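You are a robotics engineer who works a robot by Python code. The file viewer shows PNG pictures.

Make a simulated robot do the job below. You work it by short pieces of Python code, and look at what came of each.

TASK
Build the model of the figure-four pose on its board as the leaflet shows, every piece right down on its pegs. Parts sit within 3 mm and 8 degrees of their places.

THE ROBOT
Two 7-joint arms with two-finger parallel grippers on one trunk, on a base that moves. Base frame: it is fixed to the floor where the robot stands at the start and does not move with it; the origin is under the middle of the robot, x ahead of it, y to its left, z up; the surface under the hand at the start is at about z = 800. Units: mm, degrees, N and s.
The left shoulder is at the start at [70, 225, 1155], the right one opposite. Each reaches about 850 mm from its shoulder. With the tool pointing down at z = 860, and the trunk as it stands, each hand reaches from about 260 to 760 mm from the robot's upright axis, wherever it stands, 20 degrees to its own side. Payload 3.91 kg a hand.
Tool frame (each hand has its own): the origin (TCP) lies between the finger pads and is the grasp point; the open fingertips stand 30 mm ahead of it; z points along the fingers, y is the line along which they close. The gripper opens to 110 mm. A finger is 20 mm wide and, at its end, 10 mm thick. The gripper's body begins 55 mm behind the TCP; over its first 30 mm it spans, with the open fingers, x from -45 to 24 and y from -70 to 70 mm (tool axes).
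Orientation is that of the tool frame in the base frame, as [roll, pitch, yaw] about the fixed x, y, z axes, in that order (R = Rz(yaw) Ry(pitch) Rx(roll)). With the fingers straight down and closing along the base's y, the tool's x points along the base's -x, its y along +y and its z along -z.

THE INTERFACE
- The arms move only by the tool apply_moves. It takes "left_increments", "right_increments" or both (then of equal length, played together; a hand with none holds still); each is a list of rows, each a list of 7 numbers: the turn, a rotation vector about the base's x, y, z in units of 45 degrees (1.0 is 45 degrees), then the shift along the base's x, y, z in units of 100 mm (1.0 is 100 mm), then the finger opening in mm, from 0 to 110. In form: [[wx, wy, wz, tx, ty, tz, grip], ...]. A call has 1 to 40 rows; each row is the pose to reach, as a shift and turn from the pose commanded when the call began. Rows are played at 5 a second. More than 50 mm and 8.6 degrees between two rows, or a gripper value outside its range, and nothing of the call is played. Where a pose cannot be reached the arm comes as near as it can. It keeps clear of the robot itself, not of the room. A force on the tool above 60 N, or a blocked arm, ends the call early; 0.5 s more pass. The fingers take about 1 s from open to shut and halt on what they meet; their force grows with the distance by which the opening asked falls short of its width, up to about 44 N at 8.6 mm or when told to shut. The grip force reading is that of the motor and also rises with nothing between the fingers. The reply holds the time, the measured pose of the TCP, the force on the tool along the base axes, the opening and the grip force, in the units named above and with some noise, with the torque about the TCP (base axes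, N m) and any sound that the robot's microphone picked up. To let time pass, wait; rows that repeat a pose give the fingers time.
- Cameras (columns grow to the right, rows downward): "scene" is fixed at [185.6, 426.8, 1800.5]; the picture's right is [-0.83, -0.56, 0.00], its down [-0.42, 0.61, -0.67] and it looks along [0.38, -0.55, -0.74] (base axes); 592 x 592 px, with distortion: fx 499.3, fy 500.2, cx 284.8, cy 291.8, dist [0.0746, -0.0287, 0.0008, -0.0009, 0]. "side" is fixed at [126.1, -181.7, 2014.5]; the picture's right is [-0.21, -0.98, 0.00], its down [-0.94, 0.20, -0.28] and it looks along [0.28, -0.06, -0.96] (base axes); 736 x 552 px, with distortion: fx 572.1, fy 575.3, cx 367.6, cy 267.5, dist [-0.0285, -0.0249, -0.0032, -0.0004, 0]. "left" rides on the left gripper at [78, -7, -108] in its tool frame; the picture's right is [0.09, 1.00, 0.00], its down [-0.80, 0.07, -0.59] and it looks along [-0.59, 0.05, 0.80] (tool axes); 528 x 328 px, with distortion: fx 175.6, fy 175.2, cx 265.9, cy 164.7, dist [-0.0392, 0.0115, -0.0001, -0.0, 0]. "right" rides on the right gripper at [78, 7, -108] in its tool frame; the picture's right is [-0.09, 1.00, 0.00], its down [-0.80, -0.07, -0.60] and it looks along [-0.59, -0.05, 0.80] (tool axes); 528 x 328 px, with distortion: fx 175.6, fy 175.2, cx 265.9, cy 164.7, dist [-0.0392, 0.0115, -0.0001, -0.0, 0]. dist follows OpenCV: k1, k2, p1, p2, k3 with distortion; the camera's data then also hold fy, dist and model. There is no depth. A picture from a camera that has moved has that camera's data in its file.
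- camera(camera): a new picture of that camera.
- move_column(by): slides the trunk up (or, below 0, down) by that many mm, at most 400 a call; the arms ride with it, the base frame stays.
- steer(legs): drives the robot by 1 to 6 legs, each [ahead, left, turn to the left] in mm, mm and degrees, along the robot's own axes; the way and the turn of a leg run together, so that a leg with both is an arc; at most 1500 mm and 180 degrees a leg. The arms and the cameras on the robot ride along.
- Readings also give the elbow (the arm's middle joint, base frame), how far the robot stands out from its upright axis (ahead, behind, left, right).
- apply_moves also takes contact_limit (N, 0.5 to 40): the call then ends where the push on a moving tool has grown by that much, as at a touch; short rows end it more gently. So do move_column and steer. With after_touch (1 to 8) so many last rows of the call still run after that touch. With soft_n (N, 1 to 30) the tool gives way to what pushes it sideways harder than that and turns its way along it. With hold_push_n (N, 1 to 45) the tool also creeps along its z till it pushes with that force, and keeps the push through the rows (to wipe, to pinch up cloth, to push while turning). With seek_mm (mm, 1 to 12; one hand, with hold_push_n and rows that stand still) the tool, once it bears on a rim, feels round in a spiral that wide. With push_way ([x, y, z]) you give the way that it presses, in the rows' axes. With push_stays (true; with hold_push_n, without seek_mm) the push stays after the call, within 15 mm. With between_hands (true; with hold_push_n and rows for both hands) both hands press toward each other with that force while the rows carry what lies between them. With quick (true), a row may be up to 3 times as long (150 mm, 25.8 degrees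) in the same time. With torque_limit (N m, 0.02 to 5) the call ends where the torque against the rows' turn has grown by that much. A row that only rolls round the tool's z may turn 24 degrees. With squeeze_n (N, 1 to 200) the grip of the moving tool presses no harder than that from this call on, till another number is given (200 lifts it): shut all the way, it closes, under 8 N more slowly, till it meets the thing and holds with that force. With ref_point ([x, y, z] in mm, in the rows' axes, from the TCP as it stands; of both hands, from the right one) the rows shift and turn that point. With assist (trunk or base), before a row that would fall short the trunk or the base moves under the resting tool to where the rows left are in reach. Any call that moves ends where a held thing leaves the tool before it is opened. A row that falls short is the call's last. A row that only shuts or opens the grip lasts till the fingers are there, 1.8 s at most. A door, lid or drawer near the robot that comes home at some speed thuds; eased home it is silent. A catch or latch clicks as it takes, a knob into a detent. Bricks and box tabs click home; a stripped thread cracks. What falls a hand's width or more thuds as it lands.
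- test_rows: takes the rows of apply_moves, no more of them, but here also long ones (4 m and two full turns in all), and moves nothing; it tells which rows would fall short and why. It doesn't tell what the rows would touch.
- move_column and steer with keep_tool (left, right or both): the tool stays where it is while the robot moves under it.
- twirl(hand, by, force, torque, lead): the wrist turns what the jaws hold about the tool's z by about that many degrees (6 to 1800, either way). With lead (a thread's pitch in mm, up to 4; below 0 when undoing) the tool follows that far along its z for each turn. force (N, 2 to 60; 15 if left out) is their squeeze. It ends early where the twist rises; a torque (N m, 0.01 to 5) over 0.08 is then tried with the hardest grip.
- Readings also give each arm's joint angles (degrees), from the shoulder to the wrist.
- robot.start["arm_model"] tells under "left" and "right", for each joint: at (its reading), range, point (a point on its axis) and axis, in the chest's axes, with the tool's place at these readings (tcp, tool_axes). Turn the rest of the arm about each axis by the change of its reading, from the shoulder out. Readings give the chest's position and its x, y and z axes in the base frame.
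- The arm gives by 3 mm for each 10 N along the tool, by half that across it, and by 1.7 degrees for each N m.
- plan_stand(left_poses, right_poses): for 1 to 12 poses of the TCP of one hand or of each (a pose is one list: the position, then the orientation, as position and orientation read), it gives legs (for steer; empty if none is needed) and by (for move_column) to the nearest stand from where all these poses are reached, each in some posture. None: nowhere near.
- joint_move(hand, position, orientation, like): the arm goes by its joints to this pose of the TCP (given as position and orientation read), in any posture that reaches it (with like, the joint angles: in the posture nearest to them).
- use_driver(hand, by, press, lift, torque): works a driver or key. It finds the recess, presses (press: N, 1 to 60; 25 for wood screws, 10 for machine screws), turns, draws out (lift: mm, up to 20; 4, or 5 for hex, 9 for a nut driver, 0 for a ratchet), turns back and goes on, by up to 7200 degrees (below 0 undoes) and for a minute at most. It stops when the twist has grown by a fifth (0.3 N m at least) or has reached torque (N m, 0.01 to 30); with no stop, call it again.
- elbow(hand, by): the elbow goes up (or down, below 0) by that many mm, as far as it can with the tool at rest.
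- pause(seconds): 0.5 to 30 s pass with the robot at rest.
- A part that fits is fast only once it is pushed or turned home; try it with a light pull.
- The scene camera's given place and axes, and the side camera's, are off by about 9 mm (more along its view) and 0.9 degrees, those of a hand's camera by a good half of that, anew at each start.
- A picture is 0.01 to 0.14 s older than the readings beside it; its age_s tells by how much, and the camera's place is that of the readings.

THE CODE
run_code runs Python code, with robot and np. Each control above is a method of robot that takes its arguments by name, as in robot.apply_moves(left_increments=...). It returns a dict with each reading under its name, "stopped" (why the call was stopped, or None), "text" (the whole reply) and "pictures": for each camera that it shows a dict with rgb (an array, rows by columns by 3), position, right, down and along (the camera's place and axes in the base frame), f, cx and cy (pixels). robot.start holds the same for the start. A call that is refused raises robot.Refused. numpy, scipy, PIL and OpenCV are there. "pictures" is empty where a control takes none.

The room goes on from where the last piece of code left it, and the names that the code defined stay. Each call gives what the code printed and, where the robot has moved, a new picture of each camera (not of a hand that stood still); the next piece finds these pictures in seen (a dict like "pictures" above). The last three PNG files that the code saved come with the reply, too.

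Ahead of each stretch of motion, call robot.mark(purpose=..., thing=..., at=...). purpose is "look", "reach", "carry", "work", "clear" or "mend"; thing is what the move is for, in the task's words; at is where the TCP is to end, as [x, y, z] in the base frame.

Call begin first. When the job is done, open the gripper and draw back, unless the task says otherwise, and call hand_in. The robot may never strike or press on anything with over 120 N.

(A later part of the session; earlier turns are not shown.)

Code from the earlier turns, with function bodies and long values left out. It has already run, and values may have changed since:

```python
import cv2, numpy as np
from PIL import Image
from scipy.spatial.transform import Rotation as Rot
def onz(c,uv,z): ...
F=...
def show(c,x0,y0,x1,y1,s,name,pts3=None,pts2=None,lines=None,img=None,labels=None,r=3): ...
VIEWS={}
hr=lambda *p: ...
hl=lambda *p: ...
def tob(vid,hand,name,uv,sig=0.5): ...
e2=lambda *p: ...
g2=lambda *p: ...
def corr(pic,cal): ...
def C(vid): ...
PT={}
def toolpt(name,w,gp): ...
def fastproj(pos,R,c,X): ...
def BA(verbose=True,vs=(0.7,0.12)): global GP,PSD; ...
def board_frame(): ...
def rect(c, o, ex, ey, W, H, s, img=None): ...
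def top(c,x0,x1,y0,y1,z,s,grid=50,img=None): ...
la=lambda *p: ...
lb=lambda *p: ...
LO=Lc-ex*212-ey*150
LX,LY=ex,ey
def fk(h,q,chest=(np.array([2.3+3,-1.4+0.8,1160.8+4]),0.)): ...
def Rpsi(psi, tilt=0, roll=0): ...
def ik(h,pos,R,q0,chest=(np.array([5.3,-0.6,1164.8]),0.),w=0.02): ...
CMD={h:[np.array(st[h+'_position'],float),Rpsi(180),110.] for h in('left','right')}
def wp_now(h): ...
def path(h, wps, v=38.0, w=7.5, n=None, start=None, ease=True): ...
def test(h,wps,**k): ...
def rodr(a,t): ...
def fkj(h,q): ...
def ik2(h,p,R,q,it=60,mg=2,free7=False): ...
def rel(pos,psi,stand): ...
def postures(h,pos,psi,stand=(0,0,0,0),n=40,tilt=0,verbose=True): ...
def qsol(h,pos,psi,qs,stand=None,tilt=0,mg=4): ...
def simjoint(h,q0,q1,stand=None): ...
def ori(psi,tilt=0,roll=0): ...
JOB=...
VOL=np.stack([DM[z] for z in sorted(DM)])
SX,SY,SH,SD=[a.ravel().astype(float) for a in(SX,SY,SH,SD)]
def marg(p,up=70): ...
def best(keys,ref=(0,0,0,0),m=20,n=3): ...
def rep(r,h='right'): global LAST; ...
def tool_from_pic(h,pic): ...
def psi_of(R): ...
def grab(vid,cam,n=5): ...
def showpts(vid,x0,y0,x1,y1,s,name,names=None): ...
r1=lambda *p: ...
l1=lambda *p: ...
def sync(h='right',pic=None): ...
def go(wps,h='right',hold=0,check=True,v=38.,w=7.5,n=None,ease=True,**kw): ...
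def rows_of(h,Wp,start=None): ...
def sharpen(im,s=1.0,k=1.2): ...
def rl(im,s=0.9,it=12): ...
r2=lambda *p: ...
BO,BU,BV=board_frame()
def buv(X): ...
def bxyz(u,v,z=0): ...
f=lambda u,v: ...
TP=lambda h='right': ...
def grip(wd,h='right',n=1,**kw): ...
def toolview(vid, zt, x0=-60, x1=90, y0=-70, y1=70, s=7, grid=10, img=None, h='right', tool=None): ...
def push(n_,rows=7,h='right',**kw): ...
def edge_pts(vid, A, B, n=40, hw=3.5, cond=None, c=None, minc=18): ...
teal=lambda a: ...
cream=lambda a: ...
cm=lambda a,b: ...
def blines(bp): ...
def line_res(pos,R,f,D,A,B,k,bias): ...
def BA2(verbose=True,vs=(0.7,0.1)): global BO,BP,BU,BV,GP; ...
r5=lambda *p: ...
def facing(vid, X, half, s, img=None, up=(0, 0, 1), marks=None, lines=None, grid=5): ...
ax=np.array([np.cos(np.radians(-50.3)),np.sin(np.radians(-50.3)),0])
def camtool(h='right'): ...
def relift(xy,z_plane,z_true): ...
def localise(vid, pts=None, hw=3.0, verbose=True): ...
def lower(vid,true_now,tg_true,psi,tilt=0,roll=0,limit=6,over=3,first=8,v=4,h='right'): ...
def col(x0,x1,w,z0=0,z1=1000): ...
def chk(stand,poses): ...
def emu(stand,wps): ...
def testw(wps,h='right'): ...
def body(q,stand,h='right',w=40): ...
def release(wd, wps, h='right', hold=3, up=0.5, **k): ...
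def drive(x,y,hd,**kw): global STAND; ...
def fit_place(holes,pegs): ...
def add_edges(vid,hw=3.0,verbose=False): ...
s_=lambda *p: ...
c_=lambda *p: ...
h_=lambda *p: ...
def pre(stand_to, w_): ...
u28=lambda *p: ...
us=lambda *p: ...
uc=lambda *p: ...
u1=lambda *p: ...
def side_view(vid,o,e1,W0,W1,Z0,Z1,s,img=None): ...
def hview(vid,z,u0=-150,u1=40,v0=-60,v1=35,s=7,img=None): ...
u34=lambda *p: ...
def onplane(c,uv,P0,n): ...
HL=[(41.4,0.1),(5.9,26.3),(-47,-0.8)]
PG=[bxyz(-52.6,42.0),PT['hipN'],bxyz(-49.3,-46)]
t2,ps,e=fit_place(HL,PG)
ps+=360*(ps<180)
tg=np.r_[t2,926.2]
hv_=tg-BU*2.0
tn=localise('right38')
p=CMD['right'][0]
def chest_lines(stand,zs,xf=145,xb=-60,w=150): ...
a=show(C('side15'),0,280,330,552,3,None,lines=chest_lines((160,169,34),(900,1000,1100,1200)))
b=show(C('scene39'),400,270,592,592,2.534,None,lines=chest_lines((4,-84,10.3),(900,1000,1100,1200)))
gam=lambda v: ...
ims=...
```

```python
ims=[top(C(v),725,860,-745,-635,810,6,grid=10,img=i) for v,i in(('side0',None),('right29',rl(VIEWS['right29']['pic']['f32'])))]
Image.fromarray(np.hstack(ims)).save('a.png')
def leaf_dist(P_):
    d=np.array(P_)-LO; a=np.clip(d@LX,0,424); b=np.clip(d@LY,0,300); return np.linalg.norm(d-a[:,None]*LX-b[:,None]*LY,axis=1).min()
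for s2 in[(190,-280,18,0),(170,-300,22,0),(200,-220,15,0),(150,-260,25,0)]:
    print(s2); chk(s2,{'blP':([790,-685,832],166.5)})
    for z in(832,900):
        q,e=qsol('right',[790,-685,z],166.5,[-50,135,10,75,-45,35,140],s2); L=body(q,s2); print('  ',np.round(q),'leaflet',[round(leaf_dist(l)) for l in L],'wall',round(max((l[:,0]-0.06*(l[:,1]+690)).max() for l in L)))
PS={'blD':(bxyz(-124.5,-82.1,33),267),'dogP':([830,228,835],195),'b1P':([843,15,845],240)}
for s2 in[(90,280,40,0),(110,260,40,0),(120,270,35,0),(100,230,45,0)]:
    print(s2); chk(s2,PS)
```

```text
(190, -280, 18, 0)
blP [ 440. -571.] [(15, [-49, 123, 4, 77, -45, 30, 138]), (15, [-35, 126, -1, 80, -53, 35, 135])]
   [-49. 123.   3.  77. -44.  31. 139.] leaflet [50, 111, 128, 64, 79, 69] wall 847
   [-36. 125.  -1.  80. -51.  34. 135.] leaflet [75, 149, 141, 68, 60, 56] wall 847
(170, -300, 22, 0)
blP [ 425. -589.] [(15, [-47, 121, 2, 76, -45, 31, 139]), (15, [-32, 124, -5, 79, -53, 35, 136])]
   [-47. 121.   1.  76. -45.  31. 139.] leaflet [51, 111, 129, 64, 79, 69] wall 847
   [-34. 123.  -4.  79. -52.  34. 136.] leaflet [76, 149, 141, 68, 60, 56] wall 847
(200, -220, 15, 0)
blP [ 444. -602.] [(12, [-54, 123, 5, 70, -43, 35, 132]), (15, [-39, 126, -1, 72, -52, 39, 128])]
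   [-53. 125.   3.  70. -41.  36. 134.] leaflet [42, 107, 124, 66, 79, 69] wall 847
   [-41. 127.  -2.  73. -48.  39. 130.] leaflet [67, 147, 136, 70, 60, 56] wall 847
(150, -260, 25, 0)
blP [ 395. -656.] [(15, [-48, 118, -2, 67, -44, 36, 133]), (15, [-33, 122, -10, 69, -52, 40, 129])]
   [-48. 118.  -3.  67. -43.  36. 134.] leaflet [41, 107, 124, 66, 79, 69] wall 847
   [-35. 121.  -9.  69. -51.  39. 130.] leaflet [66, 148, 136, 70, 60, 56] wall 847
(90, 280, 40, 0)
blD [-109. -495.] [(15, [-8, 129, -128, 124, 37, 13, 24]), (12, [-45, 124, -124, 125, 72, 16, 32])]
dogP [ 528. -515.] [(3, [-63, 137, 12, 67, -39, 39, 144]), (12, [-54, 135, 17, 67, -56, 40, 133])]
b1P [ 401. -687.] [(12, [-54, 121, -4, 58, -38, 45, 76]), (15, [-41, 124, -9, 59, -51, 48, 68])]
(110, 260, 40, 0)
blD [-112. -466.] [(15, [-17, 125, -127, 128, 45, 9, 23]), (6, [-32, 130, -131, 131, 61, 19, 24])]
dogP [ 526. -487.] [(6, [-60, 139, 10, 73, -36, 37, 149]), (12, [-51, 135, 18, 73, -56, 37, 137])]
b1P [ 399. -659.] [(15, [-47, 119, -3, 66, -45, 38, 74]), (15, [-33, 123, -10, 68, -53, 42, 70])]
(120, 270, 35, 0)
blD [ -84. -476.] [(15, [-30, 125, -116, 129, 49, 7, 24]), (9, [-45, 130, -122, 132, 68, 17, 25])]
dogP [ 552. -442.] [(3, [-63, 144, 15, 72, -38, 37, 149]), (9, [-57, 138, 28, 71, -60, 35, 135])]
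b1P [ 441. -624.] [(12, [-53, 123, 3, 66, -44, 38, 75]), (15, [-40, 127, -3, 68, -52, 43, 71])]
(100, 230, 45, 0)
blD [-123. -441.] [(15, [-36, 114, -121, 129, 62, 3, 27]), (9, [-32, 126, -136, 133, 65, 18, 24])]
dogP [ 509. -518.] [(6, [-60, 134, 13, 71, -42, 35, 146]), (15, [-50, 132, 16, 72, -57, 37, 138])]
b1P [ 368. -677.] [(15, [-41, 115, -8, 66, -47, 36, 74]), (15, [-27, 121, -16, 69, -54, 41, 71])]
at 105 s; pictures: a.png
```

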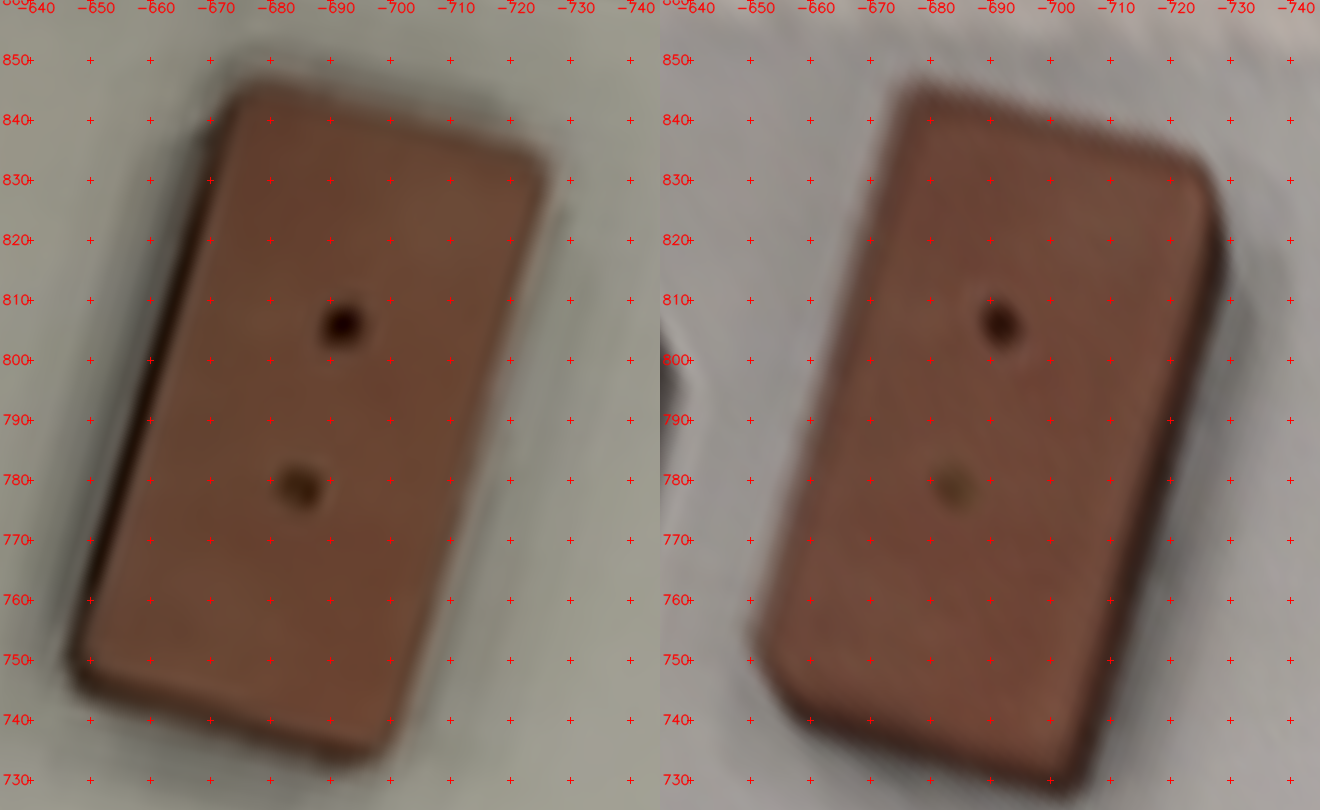

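```python
a=show(C('side0'),575,65,675,150,7,None); b=show(C('scene0'),345,115,425,190,7.934,None); b=b[:a.shape[0]]
Image.fromarray(np.hstack([a[:b.shape[0]],b])).save('a.png')
ims=[top(C('side0'),560,860,-1020,-720,z,1.6,grid=50) for z in(850,900,950)]+[top(C('right28'),560,860,-1020,-720,z,1.6,grid=50) for z in(850,900,950)]
Image.fromarray(np.vstack([np.hstack(ims[:3]),np.hstack(ims[3:])])).save('b.png')
```

```text
at 105 s; pictures: a.png, b.png
```

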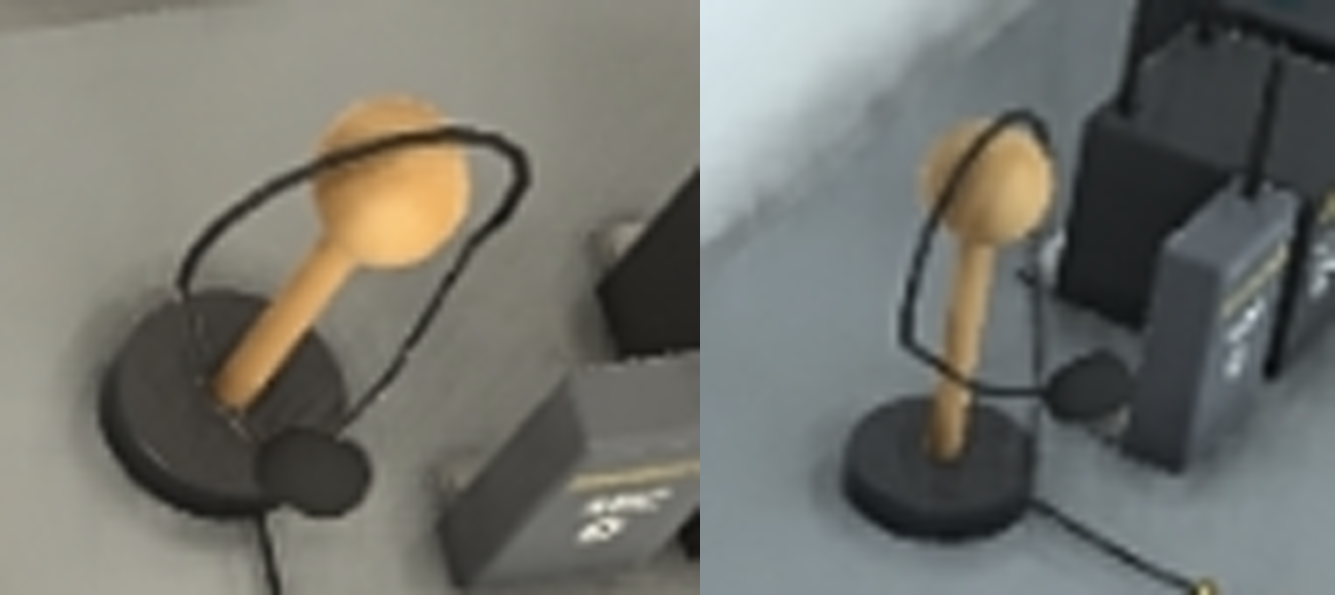

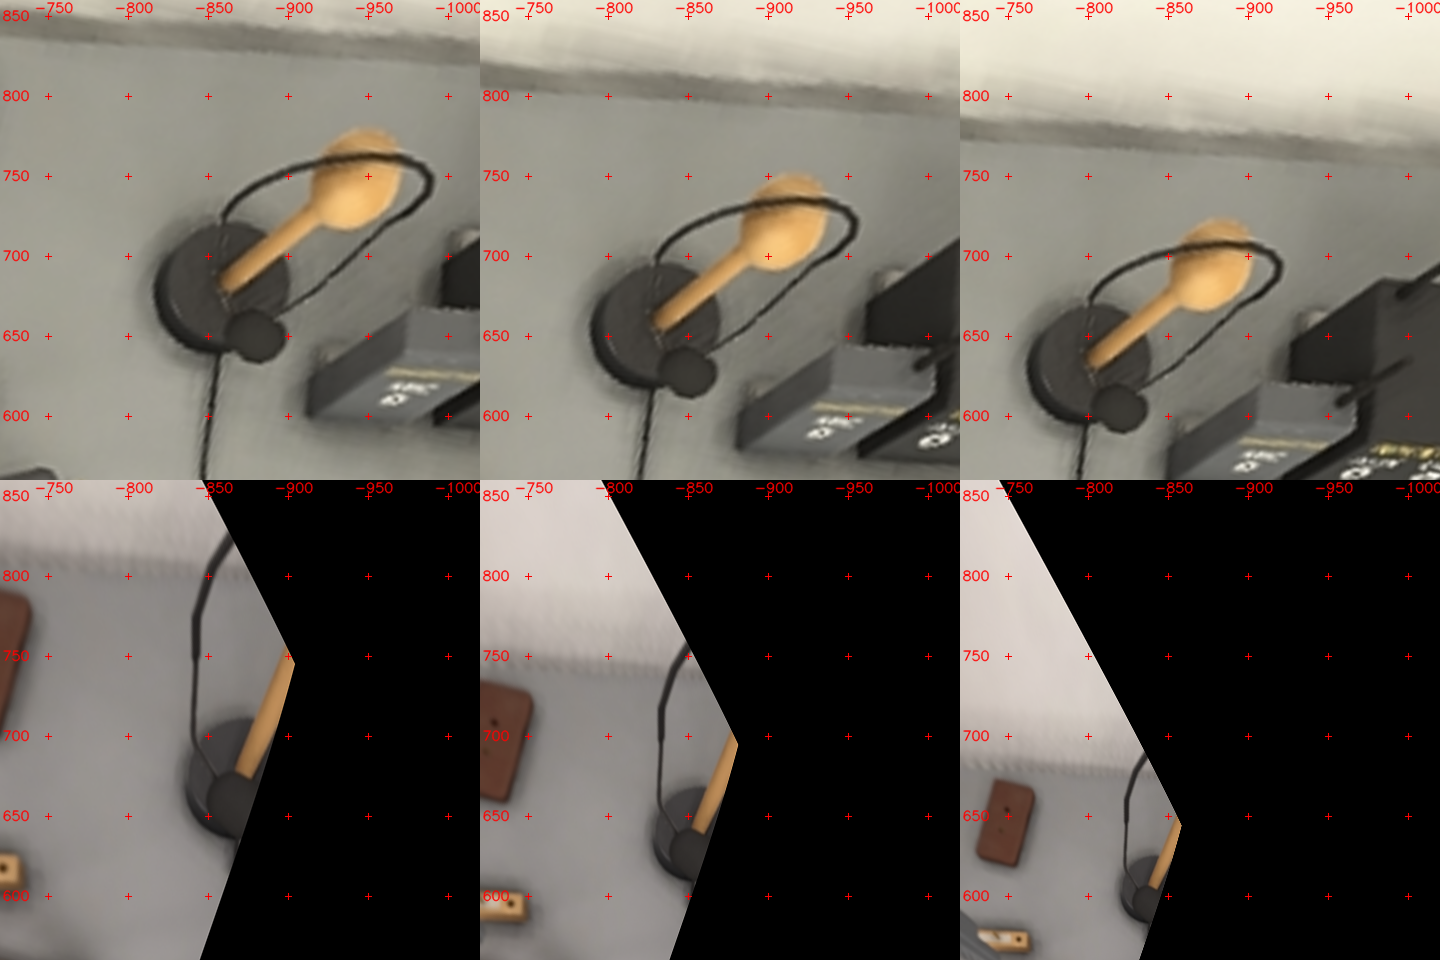

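```python
S4=(180,-270,20,0)
wl=pre(S4,[660,-660,985,255,0,0,72]); print(np.round(wl))
robot.mark(purpose='reach',thing='blanket',at=[792.3,-688,832.5])
r=go([[410,-330,1003,330,0,0,48],wl])
r=drive(*S4[:3])
```

```text
[ 414. -551.  985.  245.    0.    0.   72.]
stopped: None | t 110.1
right [413.8, -550.9, 984.4] [-179.7, 0.0, -114.7] F [0.3, -0.1, 0.6] T [-0.03, -0.02, -0.01] w 71.4 0.0 q [19.1, 123.9, -30.8, 108.8, -70.9, 27.1, 43.9]
18 rows ["right joints allow a turn about the tool's z of: [130.0, -230.0]"] now [ 415.76 -551.5   984.7   245.36   -0.11    0.35]
leg [ 119.2 -222.9    9.7]
stopped: None | t 112.5
right [661.3, -658.3, 984.0] [-179.7, 0.2, -105.1] F [-0.6, 0.1, -1.2] T [0.05, 0.03, -0.02] w 71.4 0.0 q [19.1, 123.9, -30.8, 108.8, -70.9, 27.1, 43.9]
stand [177.2, -268.2, 19.955205596037132, 0] [182.3, -266.3, 1158.9] now [ 661.79 -658.57  984.93  255.05   -0.14    0.35]
at 112 s; pictures: scene, right, left, side
```

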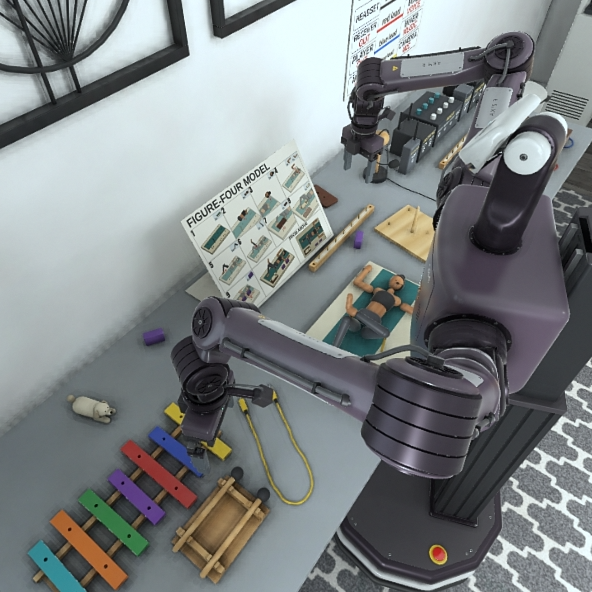

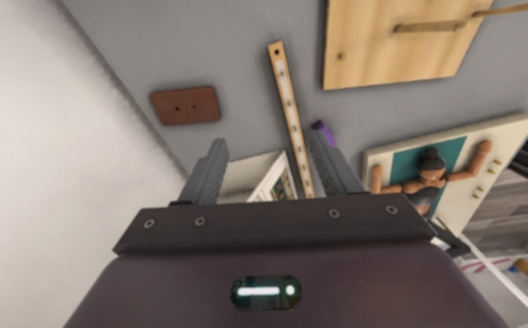

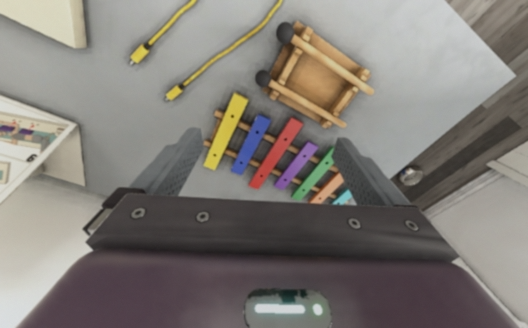

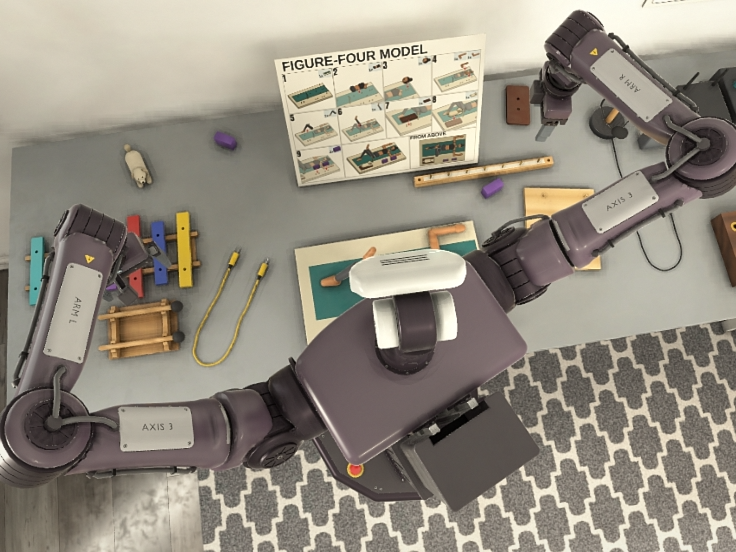

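```python
grab('right40','right',4); localise('right40')
print(onz(C('right40'),[[177.3,108.3],[194.5,106.5]],810))
r=go([[745,-682,930,195,0,0,72],[790,-688,880,167,0,0,72],[792.3,-688,855,164.7,0,0,72],[792.3,-688,833,164.7,0,0,72]],v=30)
grab('right41','right',4)
Image.fromarray(toolview('right41',23,-55,65,-50,50,s=7)).save('a.png')
```

```text
right40 tool from pic [ 661.8 -658.6  984.9] [255.05  -0.14   0.35]
right40 {'bN': 49, 'mF': 18, 'mN': 37} true tool [ 661.93 -658.81  984.95] [255.    -0.04   0.45] uvz [352.22 274.75 162.49] true-pic [ 0.14 -0.24  0.02]
[[ 805.47125364 -692.78559946  810.        ]
 [ 777.38009864 -685.32057013  810.        ]]
stopped: None | t 116.4
right [791.4, -687.9, 831.3] [-179.9, -0.2, 164.4] F [0.1, 1.2, 0.0] T [0.02, -0.02, 0.0] w 71.4 0.1 q [-51.7, 115.5, 13.5, 70.7, -55.1, 27.4, 129.8]
16 rows ["right joints allow a turn about the tool's z of: [50.0, -350.0]"] now [ 791.37 -687.74  831.84  164.45    0.06    0.17]
right41 tool from pic [ 791.4 -687.7  831.8] [164.45   0.06   0.17]
at 116 s; pictures: scene, right, side, a.png
```

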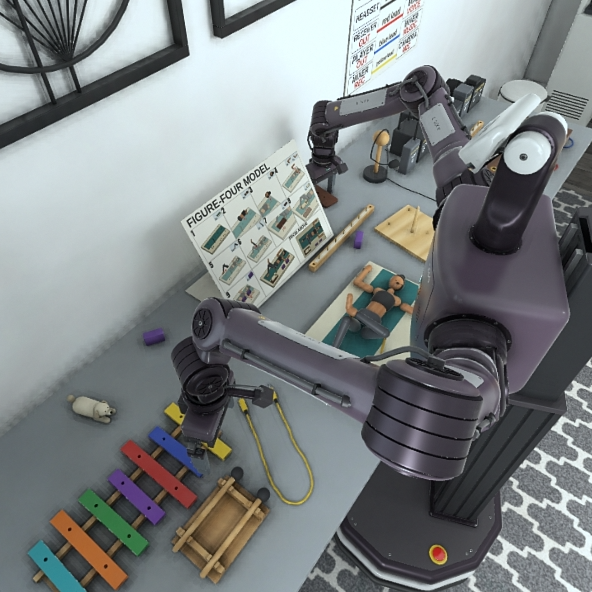

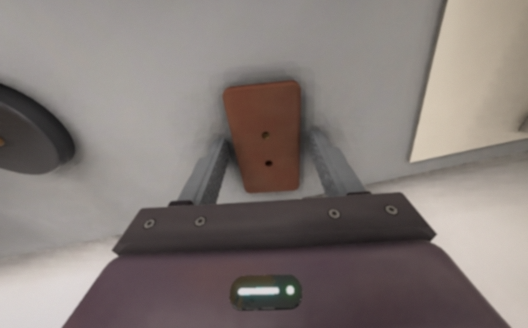

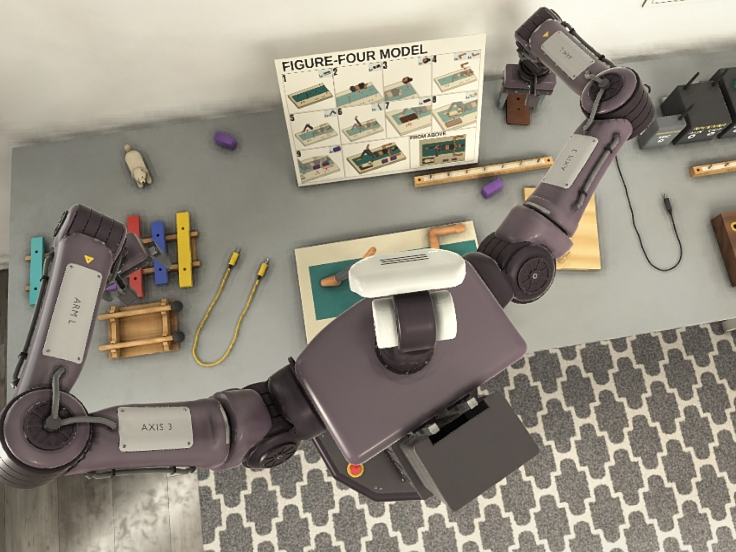

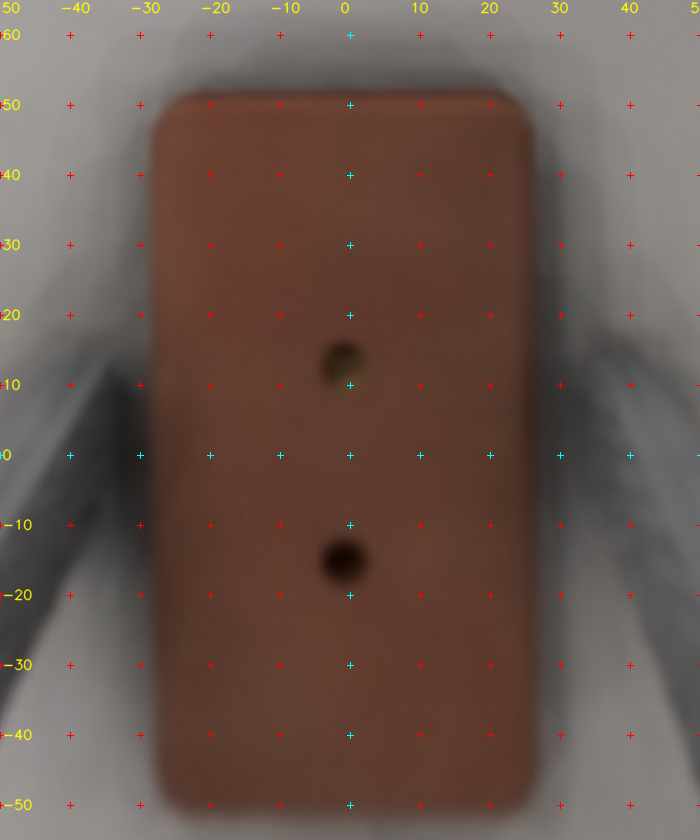

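```python
r=grip(0,squeeze_n=30)
grab('right42','right',4)
Image.fromarray(toolview('right42',21.5,-55,65,-50,50,s=7)).save('a.png')
bd=bxyz(-124.5,-82.1,32)
for s2 in[(110,260,40,0),(100,245,43,0),(95,285,40,0)]:
    testw([[792,-688,870,164.5,0,0,0],[720,-680,930,185,0,0,0]]+emu(s2,[[420,-150,1000,255],[bd[0],bd[1],960,267],[*bd,267],[bd[0],bd[1],940,267],[450,0,940,245],[700,180,920,205],[830,228,890,195],[830,228,835,195],[825,226,900,195],[450,0,930,245],[bd[0],bd[1]+40,930,267],[*(bd+[0,0,12]),267],[bd[0],bd[1],940,267],[600,-20,930,250],[843,15,900,240],[843,15,845,240]]))
```

```text
stopped: None | t 118.4
right [791.5, -688.4, 831.5] [179.9, -0.3, 164.4] F [-1.0, 0.4, 0.2] T [0.02, -0.01, 0.02] w 55.2 26.0 q [-52.0, 115.7, 13.6, 70.2, -55.1, 28.0, 129.6]
now [ 791.01 -689.2   833.41  164.35    0.44    0.02]
right42 tool from pic [ 791.  -689.2  833.4] [164.35   0.44   0.02]
right hand would fall short: row 3, 4, 5, 6, 7, 8, 12, 13, 14, 15, 16 (row 3: joint 2, 5 at its end (1 is at the shoulder); short by 142.0 mm and 18.0 degrees; another posture of the arm reaches the last pose; with assist the robot looks for a place from which the rows are in reach)
right hand would fall short: row 3, 4, 5, 6, 7, 8, 12, 13, 14, 15, 16 (row 3: joint 2, 5 at its end (1 is at the shoulder); short by 152.0 mm and 17.0 degrees; another posture of the arm reaches the last pose; with assist the robot looks for a place from which the rows are in reach)
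right hand would fall short: row 3, 4, 5, 6, 7, 12, 13, 14, 15, 16 (row 3: joint 2, 5 at its end (1 is at the shoulder); short by 137.0 mm and 17.0 degrees; another posture of the arm reaches the last pose; with assist the robot looks for a place from which the rows are in reach)
at 118 s; pictures: scene, right, side, a.png
```

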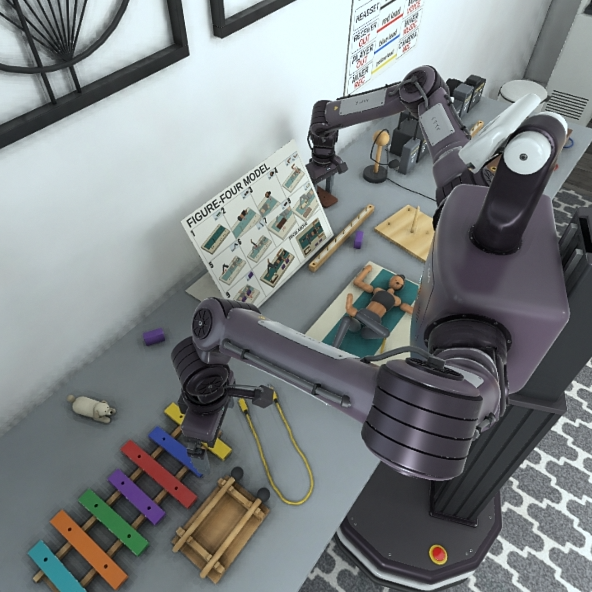

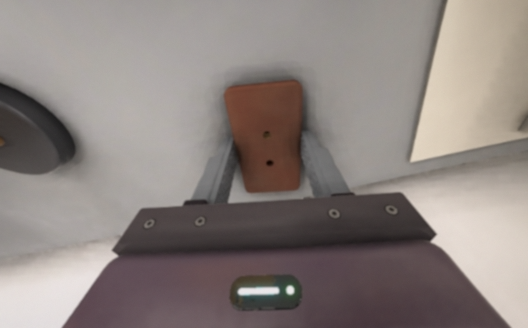

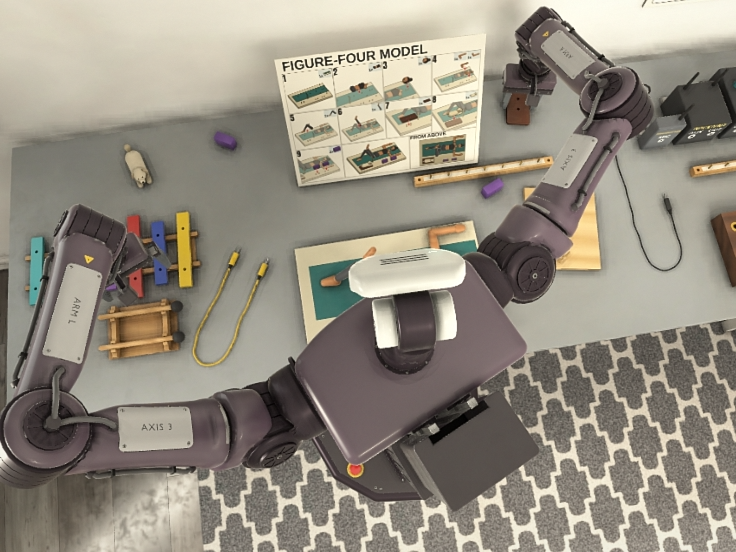

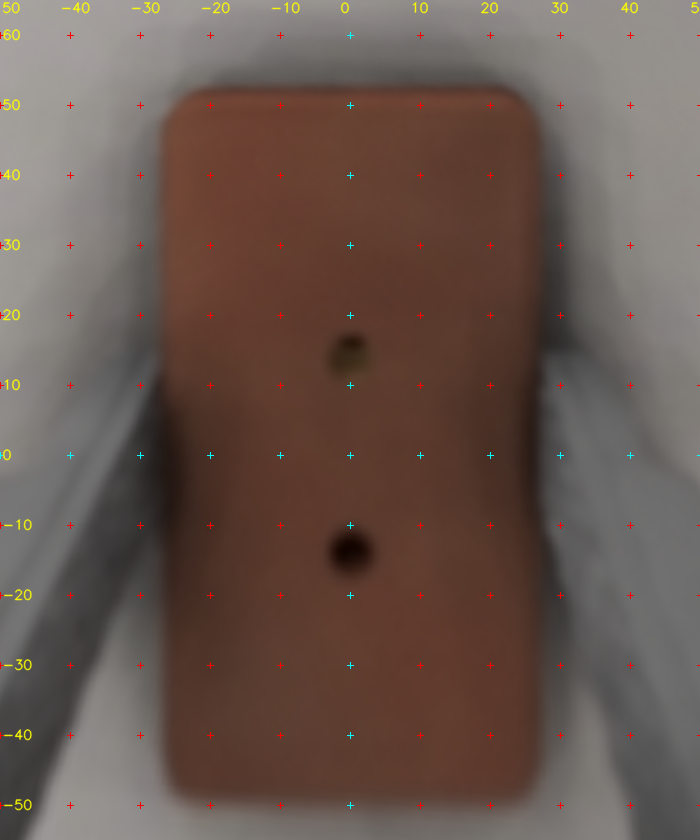

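```python
import inspect
print(JOB.keys())
from PIL import Image
for cam in ['side','scene']:
    p=robot.camera(camera=cam)['pictures'][cam]
    Image.fromarray(p['rgb']).resize((p['rgb'].shape[1]*2,p['rgb'].shape[0]*2),Image.LANCZOS).save(f'/tmp/{cam}_n.png')
```

```text
dict_keys(['torsoP', 'torsoD', 'headP', 'headD', 'aAP', 'aAD', 'aBP', 'aBD', 'l1P', 'l1D', 'l2P', 'l2D', 'blP', 'blD', 'dogP', 'b1P', 'b1D', 'b2P', 'b2D'])
at 118 s; pictures: side_n.png, scene_n.png
```

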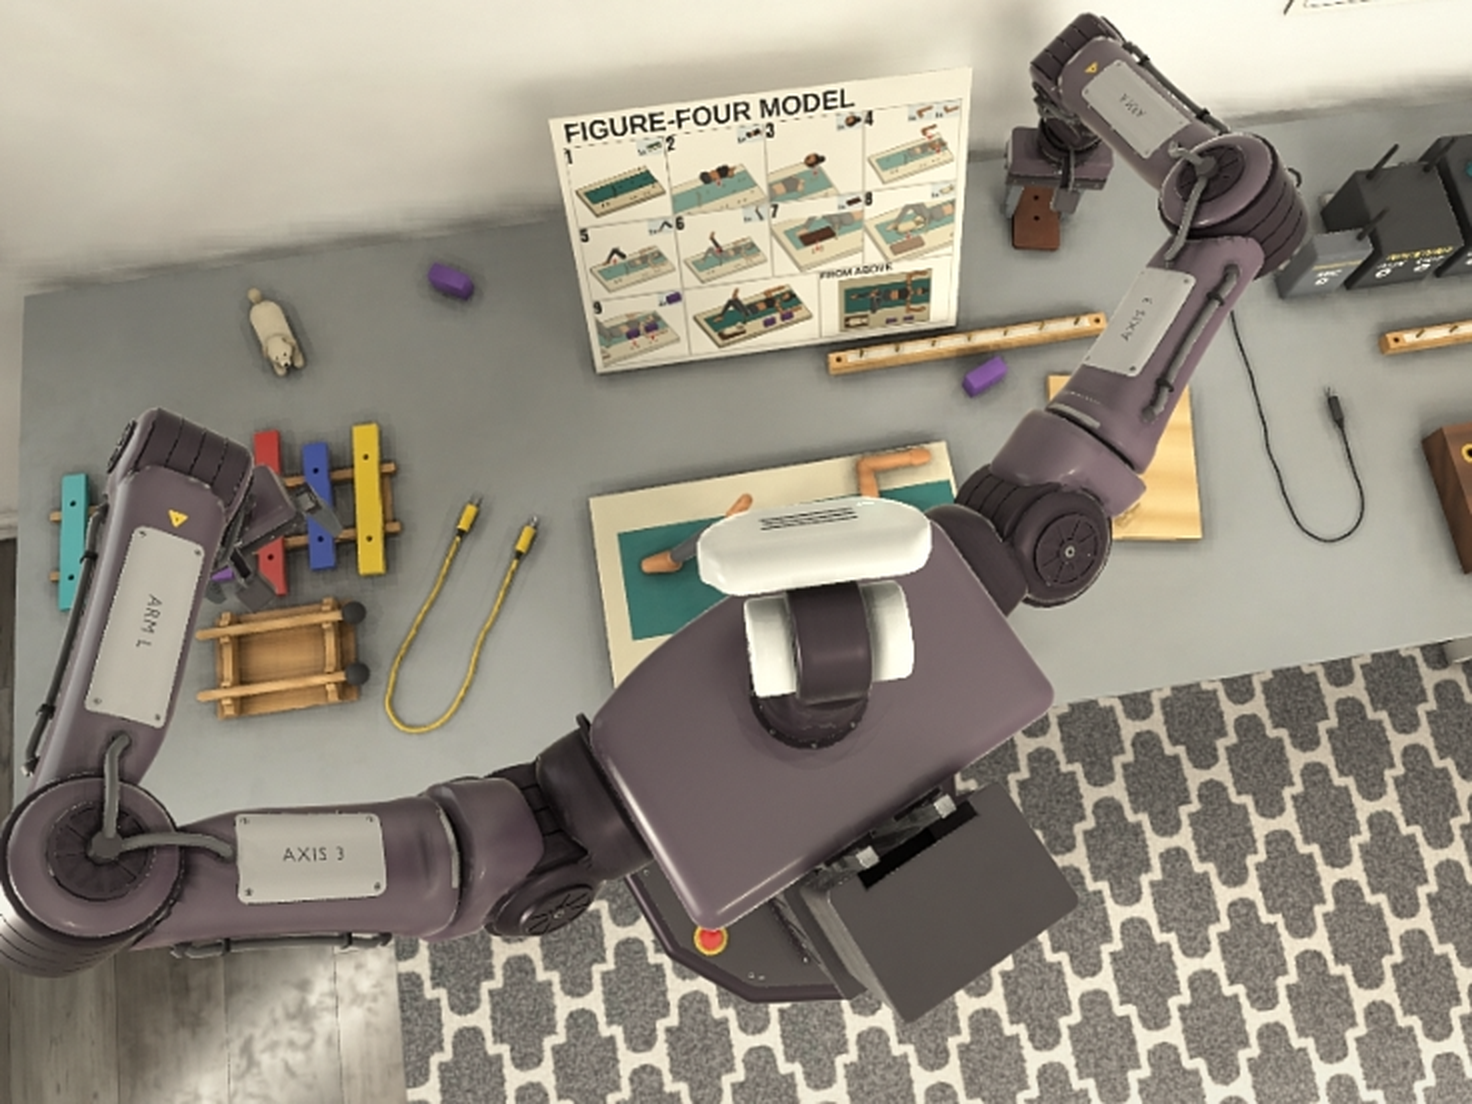

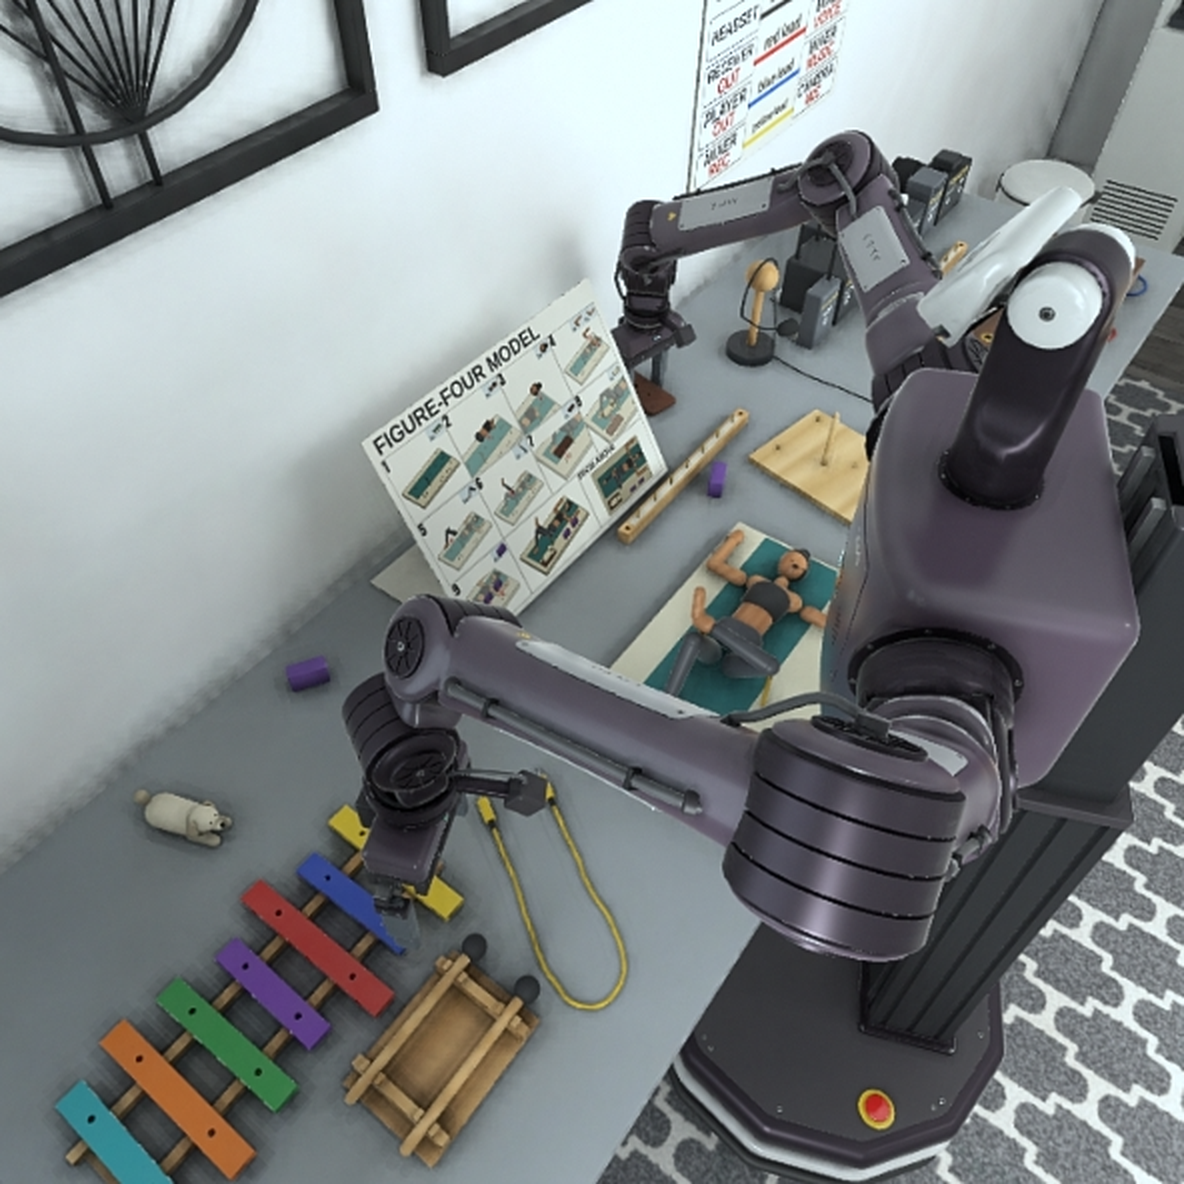

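```python
for k in ['blD','dogP','b1P','b1D','b2P','b2D']: print(k,JOB[k])
best(['blD'],ref=(177,-268,20,0))
best(['blD','dogP'],ref=(100,100,20,0),m=5)
best(['blD','b1P'],ref=(100,100,20,0),m=5)
best(['blD','b1P','b1D'],ref=(100,100,20,0),m=5)
best(['b1P','b1D'],ref=(100,100,20,0),m=5)
best(['b1D','b2P','b2D'],ref=(100,100,20,0),m=20)
print(VOL.shape, SX.min(),SX.max(),SY.min(),SY.max(),SH.min(),SH.max(),np.unique(SD))
import matplotlib; matplotlib.use('Agg'); import matplotlib.pyplot as plt
fig,ax=plt.subplots(1,4,figsize=(20,6))
for i in range(4):
    im=ax[i].imshow(VOL[i].T,origin='lower',extent=[-300-12.5,-300+25*VOL.shape[1]-12.5,-850-12.5,-850+25*VOL.shape[2]-12.5],vmin=-100,vmax=100,cmap='RdYlGn'); ax[i].grid(); ax[i].set_title(835+50*i)
plt.savefig('/tmp/vol.png')
```

```text
blD [328, -166, 853]
dogP [825, 228, 835]
b1P [843, 15, 845]
b1D [300, -320, 866]
b2P [593, -565, 845]
b2D [296, -395, 866]
['blD'] best margin 163 (-50.0, 300.0, -5.0, -50.0) near: [(0.0, -150.0, 20.0, -50.0, 22), (0.0, -180.0, 25.0, -50.0, 24), (-40.0, -110.0, 20.0, 0.0, 27)]
['blD', 'dogP'] best margin 38 (70.0, 300.0, 45.0, 0.0) near: [(100.0, 270.0, 40.0, 0.0, 6), (90.0, 270.0, 40.0, 0.0, 15), (80.0, 270.0, 40.0, 0.0, 10)]
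['blD', 'b1P'] best margin 37 (90.0, 290.0, 40.0, 0.0) near: [(100.0, 270.0, 40.0, 0.0, 6), (90.0, 290.0, 35.0, 0.0, 10), (90.0, 270.0, 40.0, 0.0, 15)]
['blD', 'b1P', 'b1D'] best margin 32 (80.0, 280.0, 40.0, 0.0) near: [(100.0, 270.0, 40.0, 0.0, 6), (90.0, 290.0, 35.0, 0.0, 10), (90.0, 270.0, 40.0, 0.0, 15)]
['b1P', 'b1D'] best margin 58 (180.0, 220.0, 25.0, 0.0) near: [(100.0, 140.0, 35.0, 0.0, 7), (130.0, 160.0, 30.0, 0.0, 10), (100.0, 150.0, 35.0, 0.0, 19)]
['b1D', 'b2P', 'b2D'] best margin 25 (220.0, 190.0, 20.0, 0.0) near: [(210.0, 200.0, 20.0, 0.0, 22), (220.0, 190.0, 20.0, 0.0, 25), (210.0, 190.0, 25.0, 0.0, 23)]
(4, 41, 31) -50.0 230.0 -600.0 300.0 -15.0 50.0 [-50.   0.]
Traceback (most recent call last):
  File "code84", line 10, in <module>
    import matplotlib; matplotlib.use('Agg'); import matplotlib.pyplot as plt
    ^^^^^^^^^^^^^^^^^
ModuleNotFoundError: No module named 'matplotlib'
at 118 s; pictures: none, as the robot has not moved
```

```python
def tw(wps,h='right',full=False):
    r=robot.test_rows(**{h+'_increments':rows_of(h,np.array(wps,float))}); t=r['text']
    L=[l for l in t.split('\n') if not l.startswith(('left_','right_','clock','trunk','robot x','stands','chest','right joints'))]
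    return ' | '.join(L)
sync()
lead=[[792,-688,870,164.4,0,0,0],[720,-680,930,185,0,0,0]]
for st in [(80,285,42,0),(70,300,45,0),(100,260,38,0),(60,240,35,0),(40,200,30,0)]:
    w=emu(st,[[560,-50,1000,230,0,0,0],[400,-130,980,260,0,0,0],[328,-166,930,267.3,0,0,0],[328,-166,890,267.3,0,0,0],[328,-166,853,267.3,0,0,0]])
    print(st,np.round(w[-1][:4]),tw(lead+w))
    chk(st,{'blD':((328,-166,853),267.3),'dogP':((827,228,834),195),'b1P':((843,15,845),240)})
```

```text
(80, 285, 42, 0) [ 238. -779.  853.  245.] right hand would fall short: row 4, 5, 6, 7 (row 4: joint 2, 5 at its end (1 is at the shoulder); short by 153.0 mm and 26.0 degrees; another posture of the arm reaches the last pose; with assist the robot looks for a place from which the rows are in reach)
blD [-123. -501.] [(15, [-15, 123, -128, 121, 45, 12, 29]), (15, [-37, 124, -129, 123, 67, 18, 33])]
dogP [ 512. -542.] [(6, [-60, 139, 1, 69, -27, 42, 151]), (12, [-51, 134, 10, 68, -51, 42, 135])]
b1P [ 381. -711.] [(12, [-54, 120, -9, 56, -34, 47, 77]), (15, [-41, 122, -11, 56, -51, 50, 66])]
(70, 300, 45, 0) [ 214. -800.  853.  242.] right hand would fall short: row 4, 5, 6, 7 (row 4: joint 2, 5 at its end (1 is at the shoulder); short by 168.0 mm and 28.0 degrees; another posture of the arm reaches the last pose; with assist the robot looks for a place from which the rows are in reach)
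blD [-152. -512.] [(15, [-19, 115, -131, 114, 55, 11, 35]), (12, [-32, 119, -135, 116, 70, 17, 37])]
dogP [ 479. -586.] [(9, [-57, 136, -8, 69, -20, 43, 154]), (15, [-47, 130, 4, 68, -51, 42, 133])]
b1P [ 340. -748.] [(12, [-54, 115, -10, 50, -36, 50, 73]), (15, [-40, 119, -16, 51, -50, 53, 63])]
(100, 260, 38, 0) [ 262. -744.  853.  249.] right hand would fall short: row 4, 5, 6, 7 (row 4: joint 2, 5 at its end (1 is at the shoulder); short by 136.0 mm and 23.0 degrees; another posture of the arm reaches the last pose; with assist the robot looks for a place from which the rows are in reach)
blD [ -88. -476.] [(15, [-19, 128, -121, 129, 42, 9, 24]), (9, [-34, 135, -126, 132, 57, 19, 25])]
dogP [ 548. -473.] [(3, [-63, 143, 10, 69, -33, 39, 151]), (9, [-56, 138, 22, 68, -57, 38, 136])]
b1P [ 429. -650.] [(12, [-54, 124, -1, 63, -39, 42, 78]), (15, [-41, 126, -5, 64, -52, 45, 71])]
(60, 240, 35, 0) [ 331. -730.  853.  252.] right hand would fall short: row 4, 5, 6, 7 (row 4: joint 2, 5 at its end (1 is at the shoulder); short by 64.0 mm and 11.0 degrees; another posture of the arm reaches the last pose; with assist the robot looks for a place from which the rows are in reach)
blD [ -19. -486.] [(9, [-35, 135, -101, 133, 42, 6, 33]), None]
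dogP [ 616. -450.] [None, None]
b1P [ 507. -633.] [None, (9, [-57, 138, -7, 52, -31, 59, 88])]
(40, 200, 30, 0) [ 397. -679.  853.  257.] right hand would fall short: row 5, 6, 7 (row 5: joint 2, 5 at its end (1 is at the shoulder); short by 79.0 mm and 7.0 degrees; another posture of the arm reaches the last pose; with assist the robot looks for a place from which the rows are in reach)
blD [  61. -461.] [None, None]
dogP [ 690. -369.] [None, None]
b1P [ 598. -562.] [None, None]
at 118 s; pictures: scene, side
```

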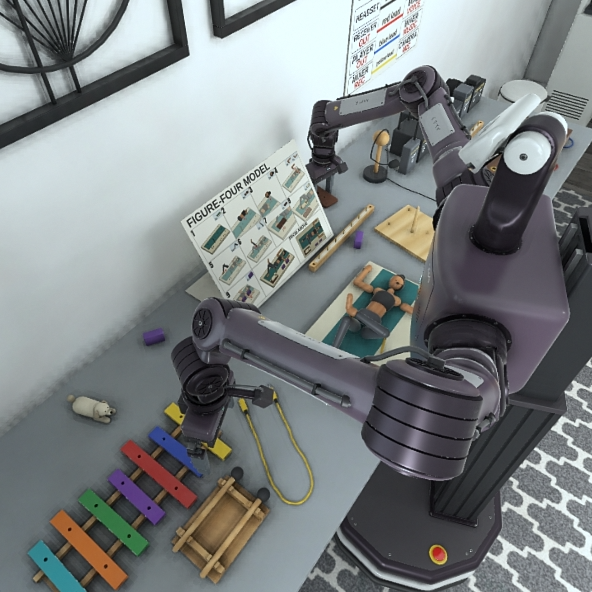

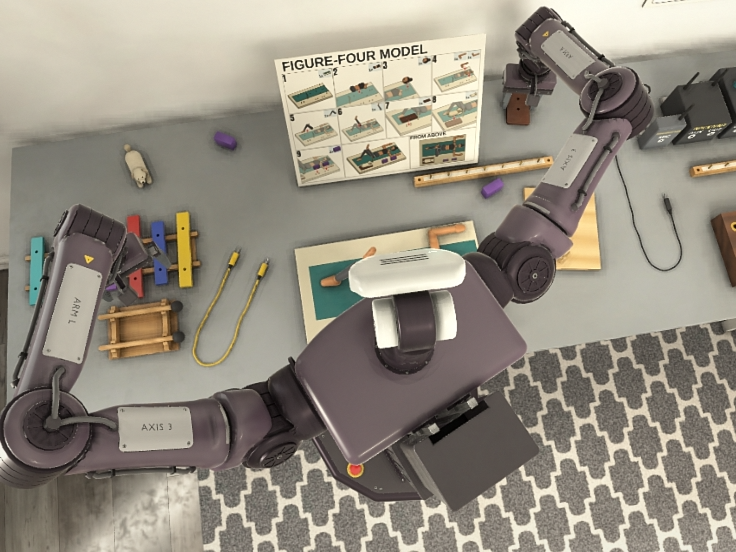

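```python
def ok(wps): 
    t=tw(wps); return 'would fall short' not in t, t
lead=[[792,-688,870,164.4,0,0,0],[720,-670,940,185,0,0,0]]
for st in [(0,100,0,0),(0,150,5,0),(-20,120,10,0),(20,170,0,0),(20,190,10,0),(-40,160,20,0),(-20,200,20,0),(-60,130,20,0),(-30,50,5,0),(40,200,5,0)]:
    o=[]
    for zt in (1010,960):
        w=emu(st,[[328,-166,zt,267.3,0,0,0],[328,-166,900,267.3,0,0,0],[328,-166,850,267.3,0,0,0]])
        g,t=ok(lead+w); o.append('OK' if g else t[29:110])
    p,ps=rel((328,-166,853),267.3,st)
    print(st,np.round(p[:2]),np.round(w[0][:2]),o)
```

```text
(0, 100, 0, 0) [ 323. -266.] [ 576. -406.] ['OK', 'OK']
(0, 150, 5, 0) [ 294. -343.] [ 576. -489.] ['OK', 'OK']
(-20, 120, 10, 0) [ 288. -342.] [ 569. -490.] ['OK', 'OK']
(20, 170, 0, 0) [ 303. -336.] [ 581. -479.] ['OK', 'OK']
(20, 190, 10, 0) [ 236. -404.] [ 542. -566.] ['OK', 'OK']
(-40, 160, 20, 0) [ 229. -432.] [ 545. -594.] ['OK', 'OK']
(-20, 200, 20, 0) [ 197. -463.] [ 525. -634.] ['OK', 'OK']
(-60, 130, 20, 0) [ 258. -411.] [ 565. -565.] ['OK', 'OK']
(-30, 50, 5, 0) [ 333. -246.] [ 579. -384.] ['OK', 'OK']
(40, 200, 5, 0) [ 250. -390.] [ 550. -547.] ['OK', 'OK']
at 118 s; pictures: scene, side
```

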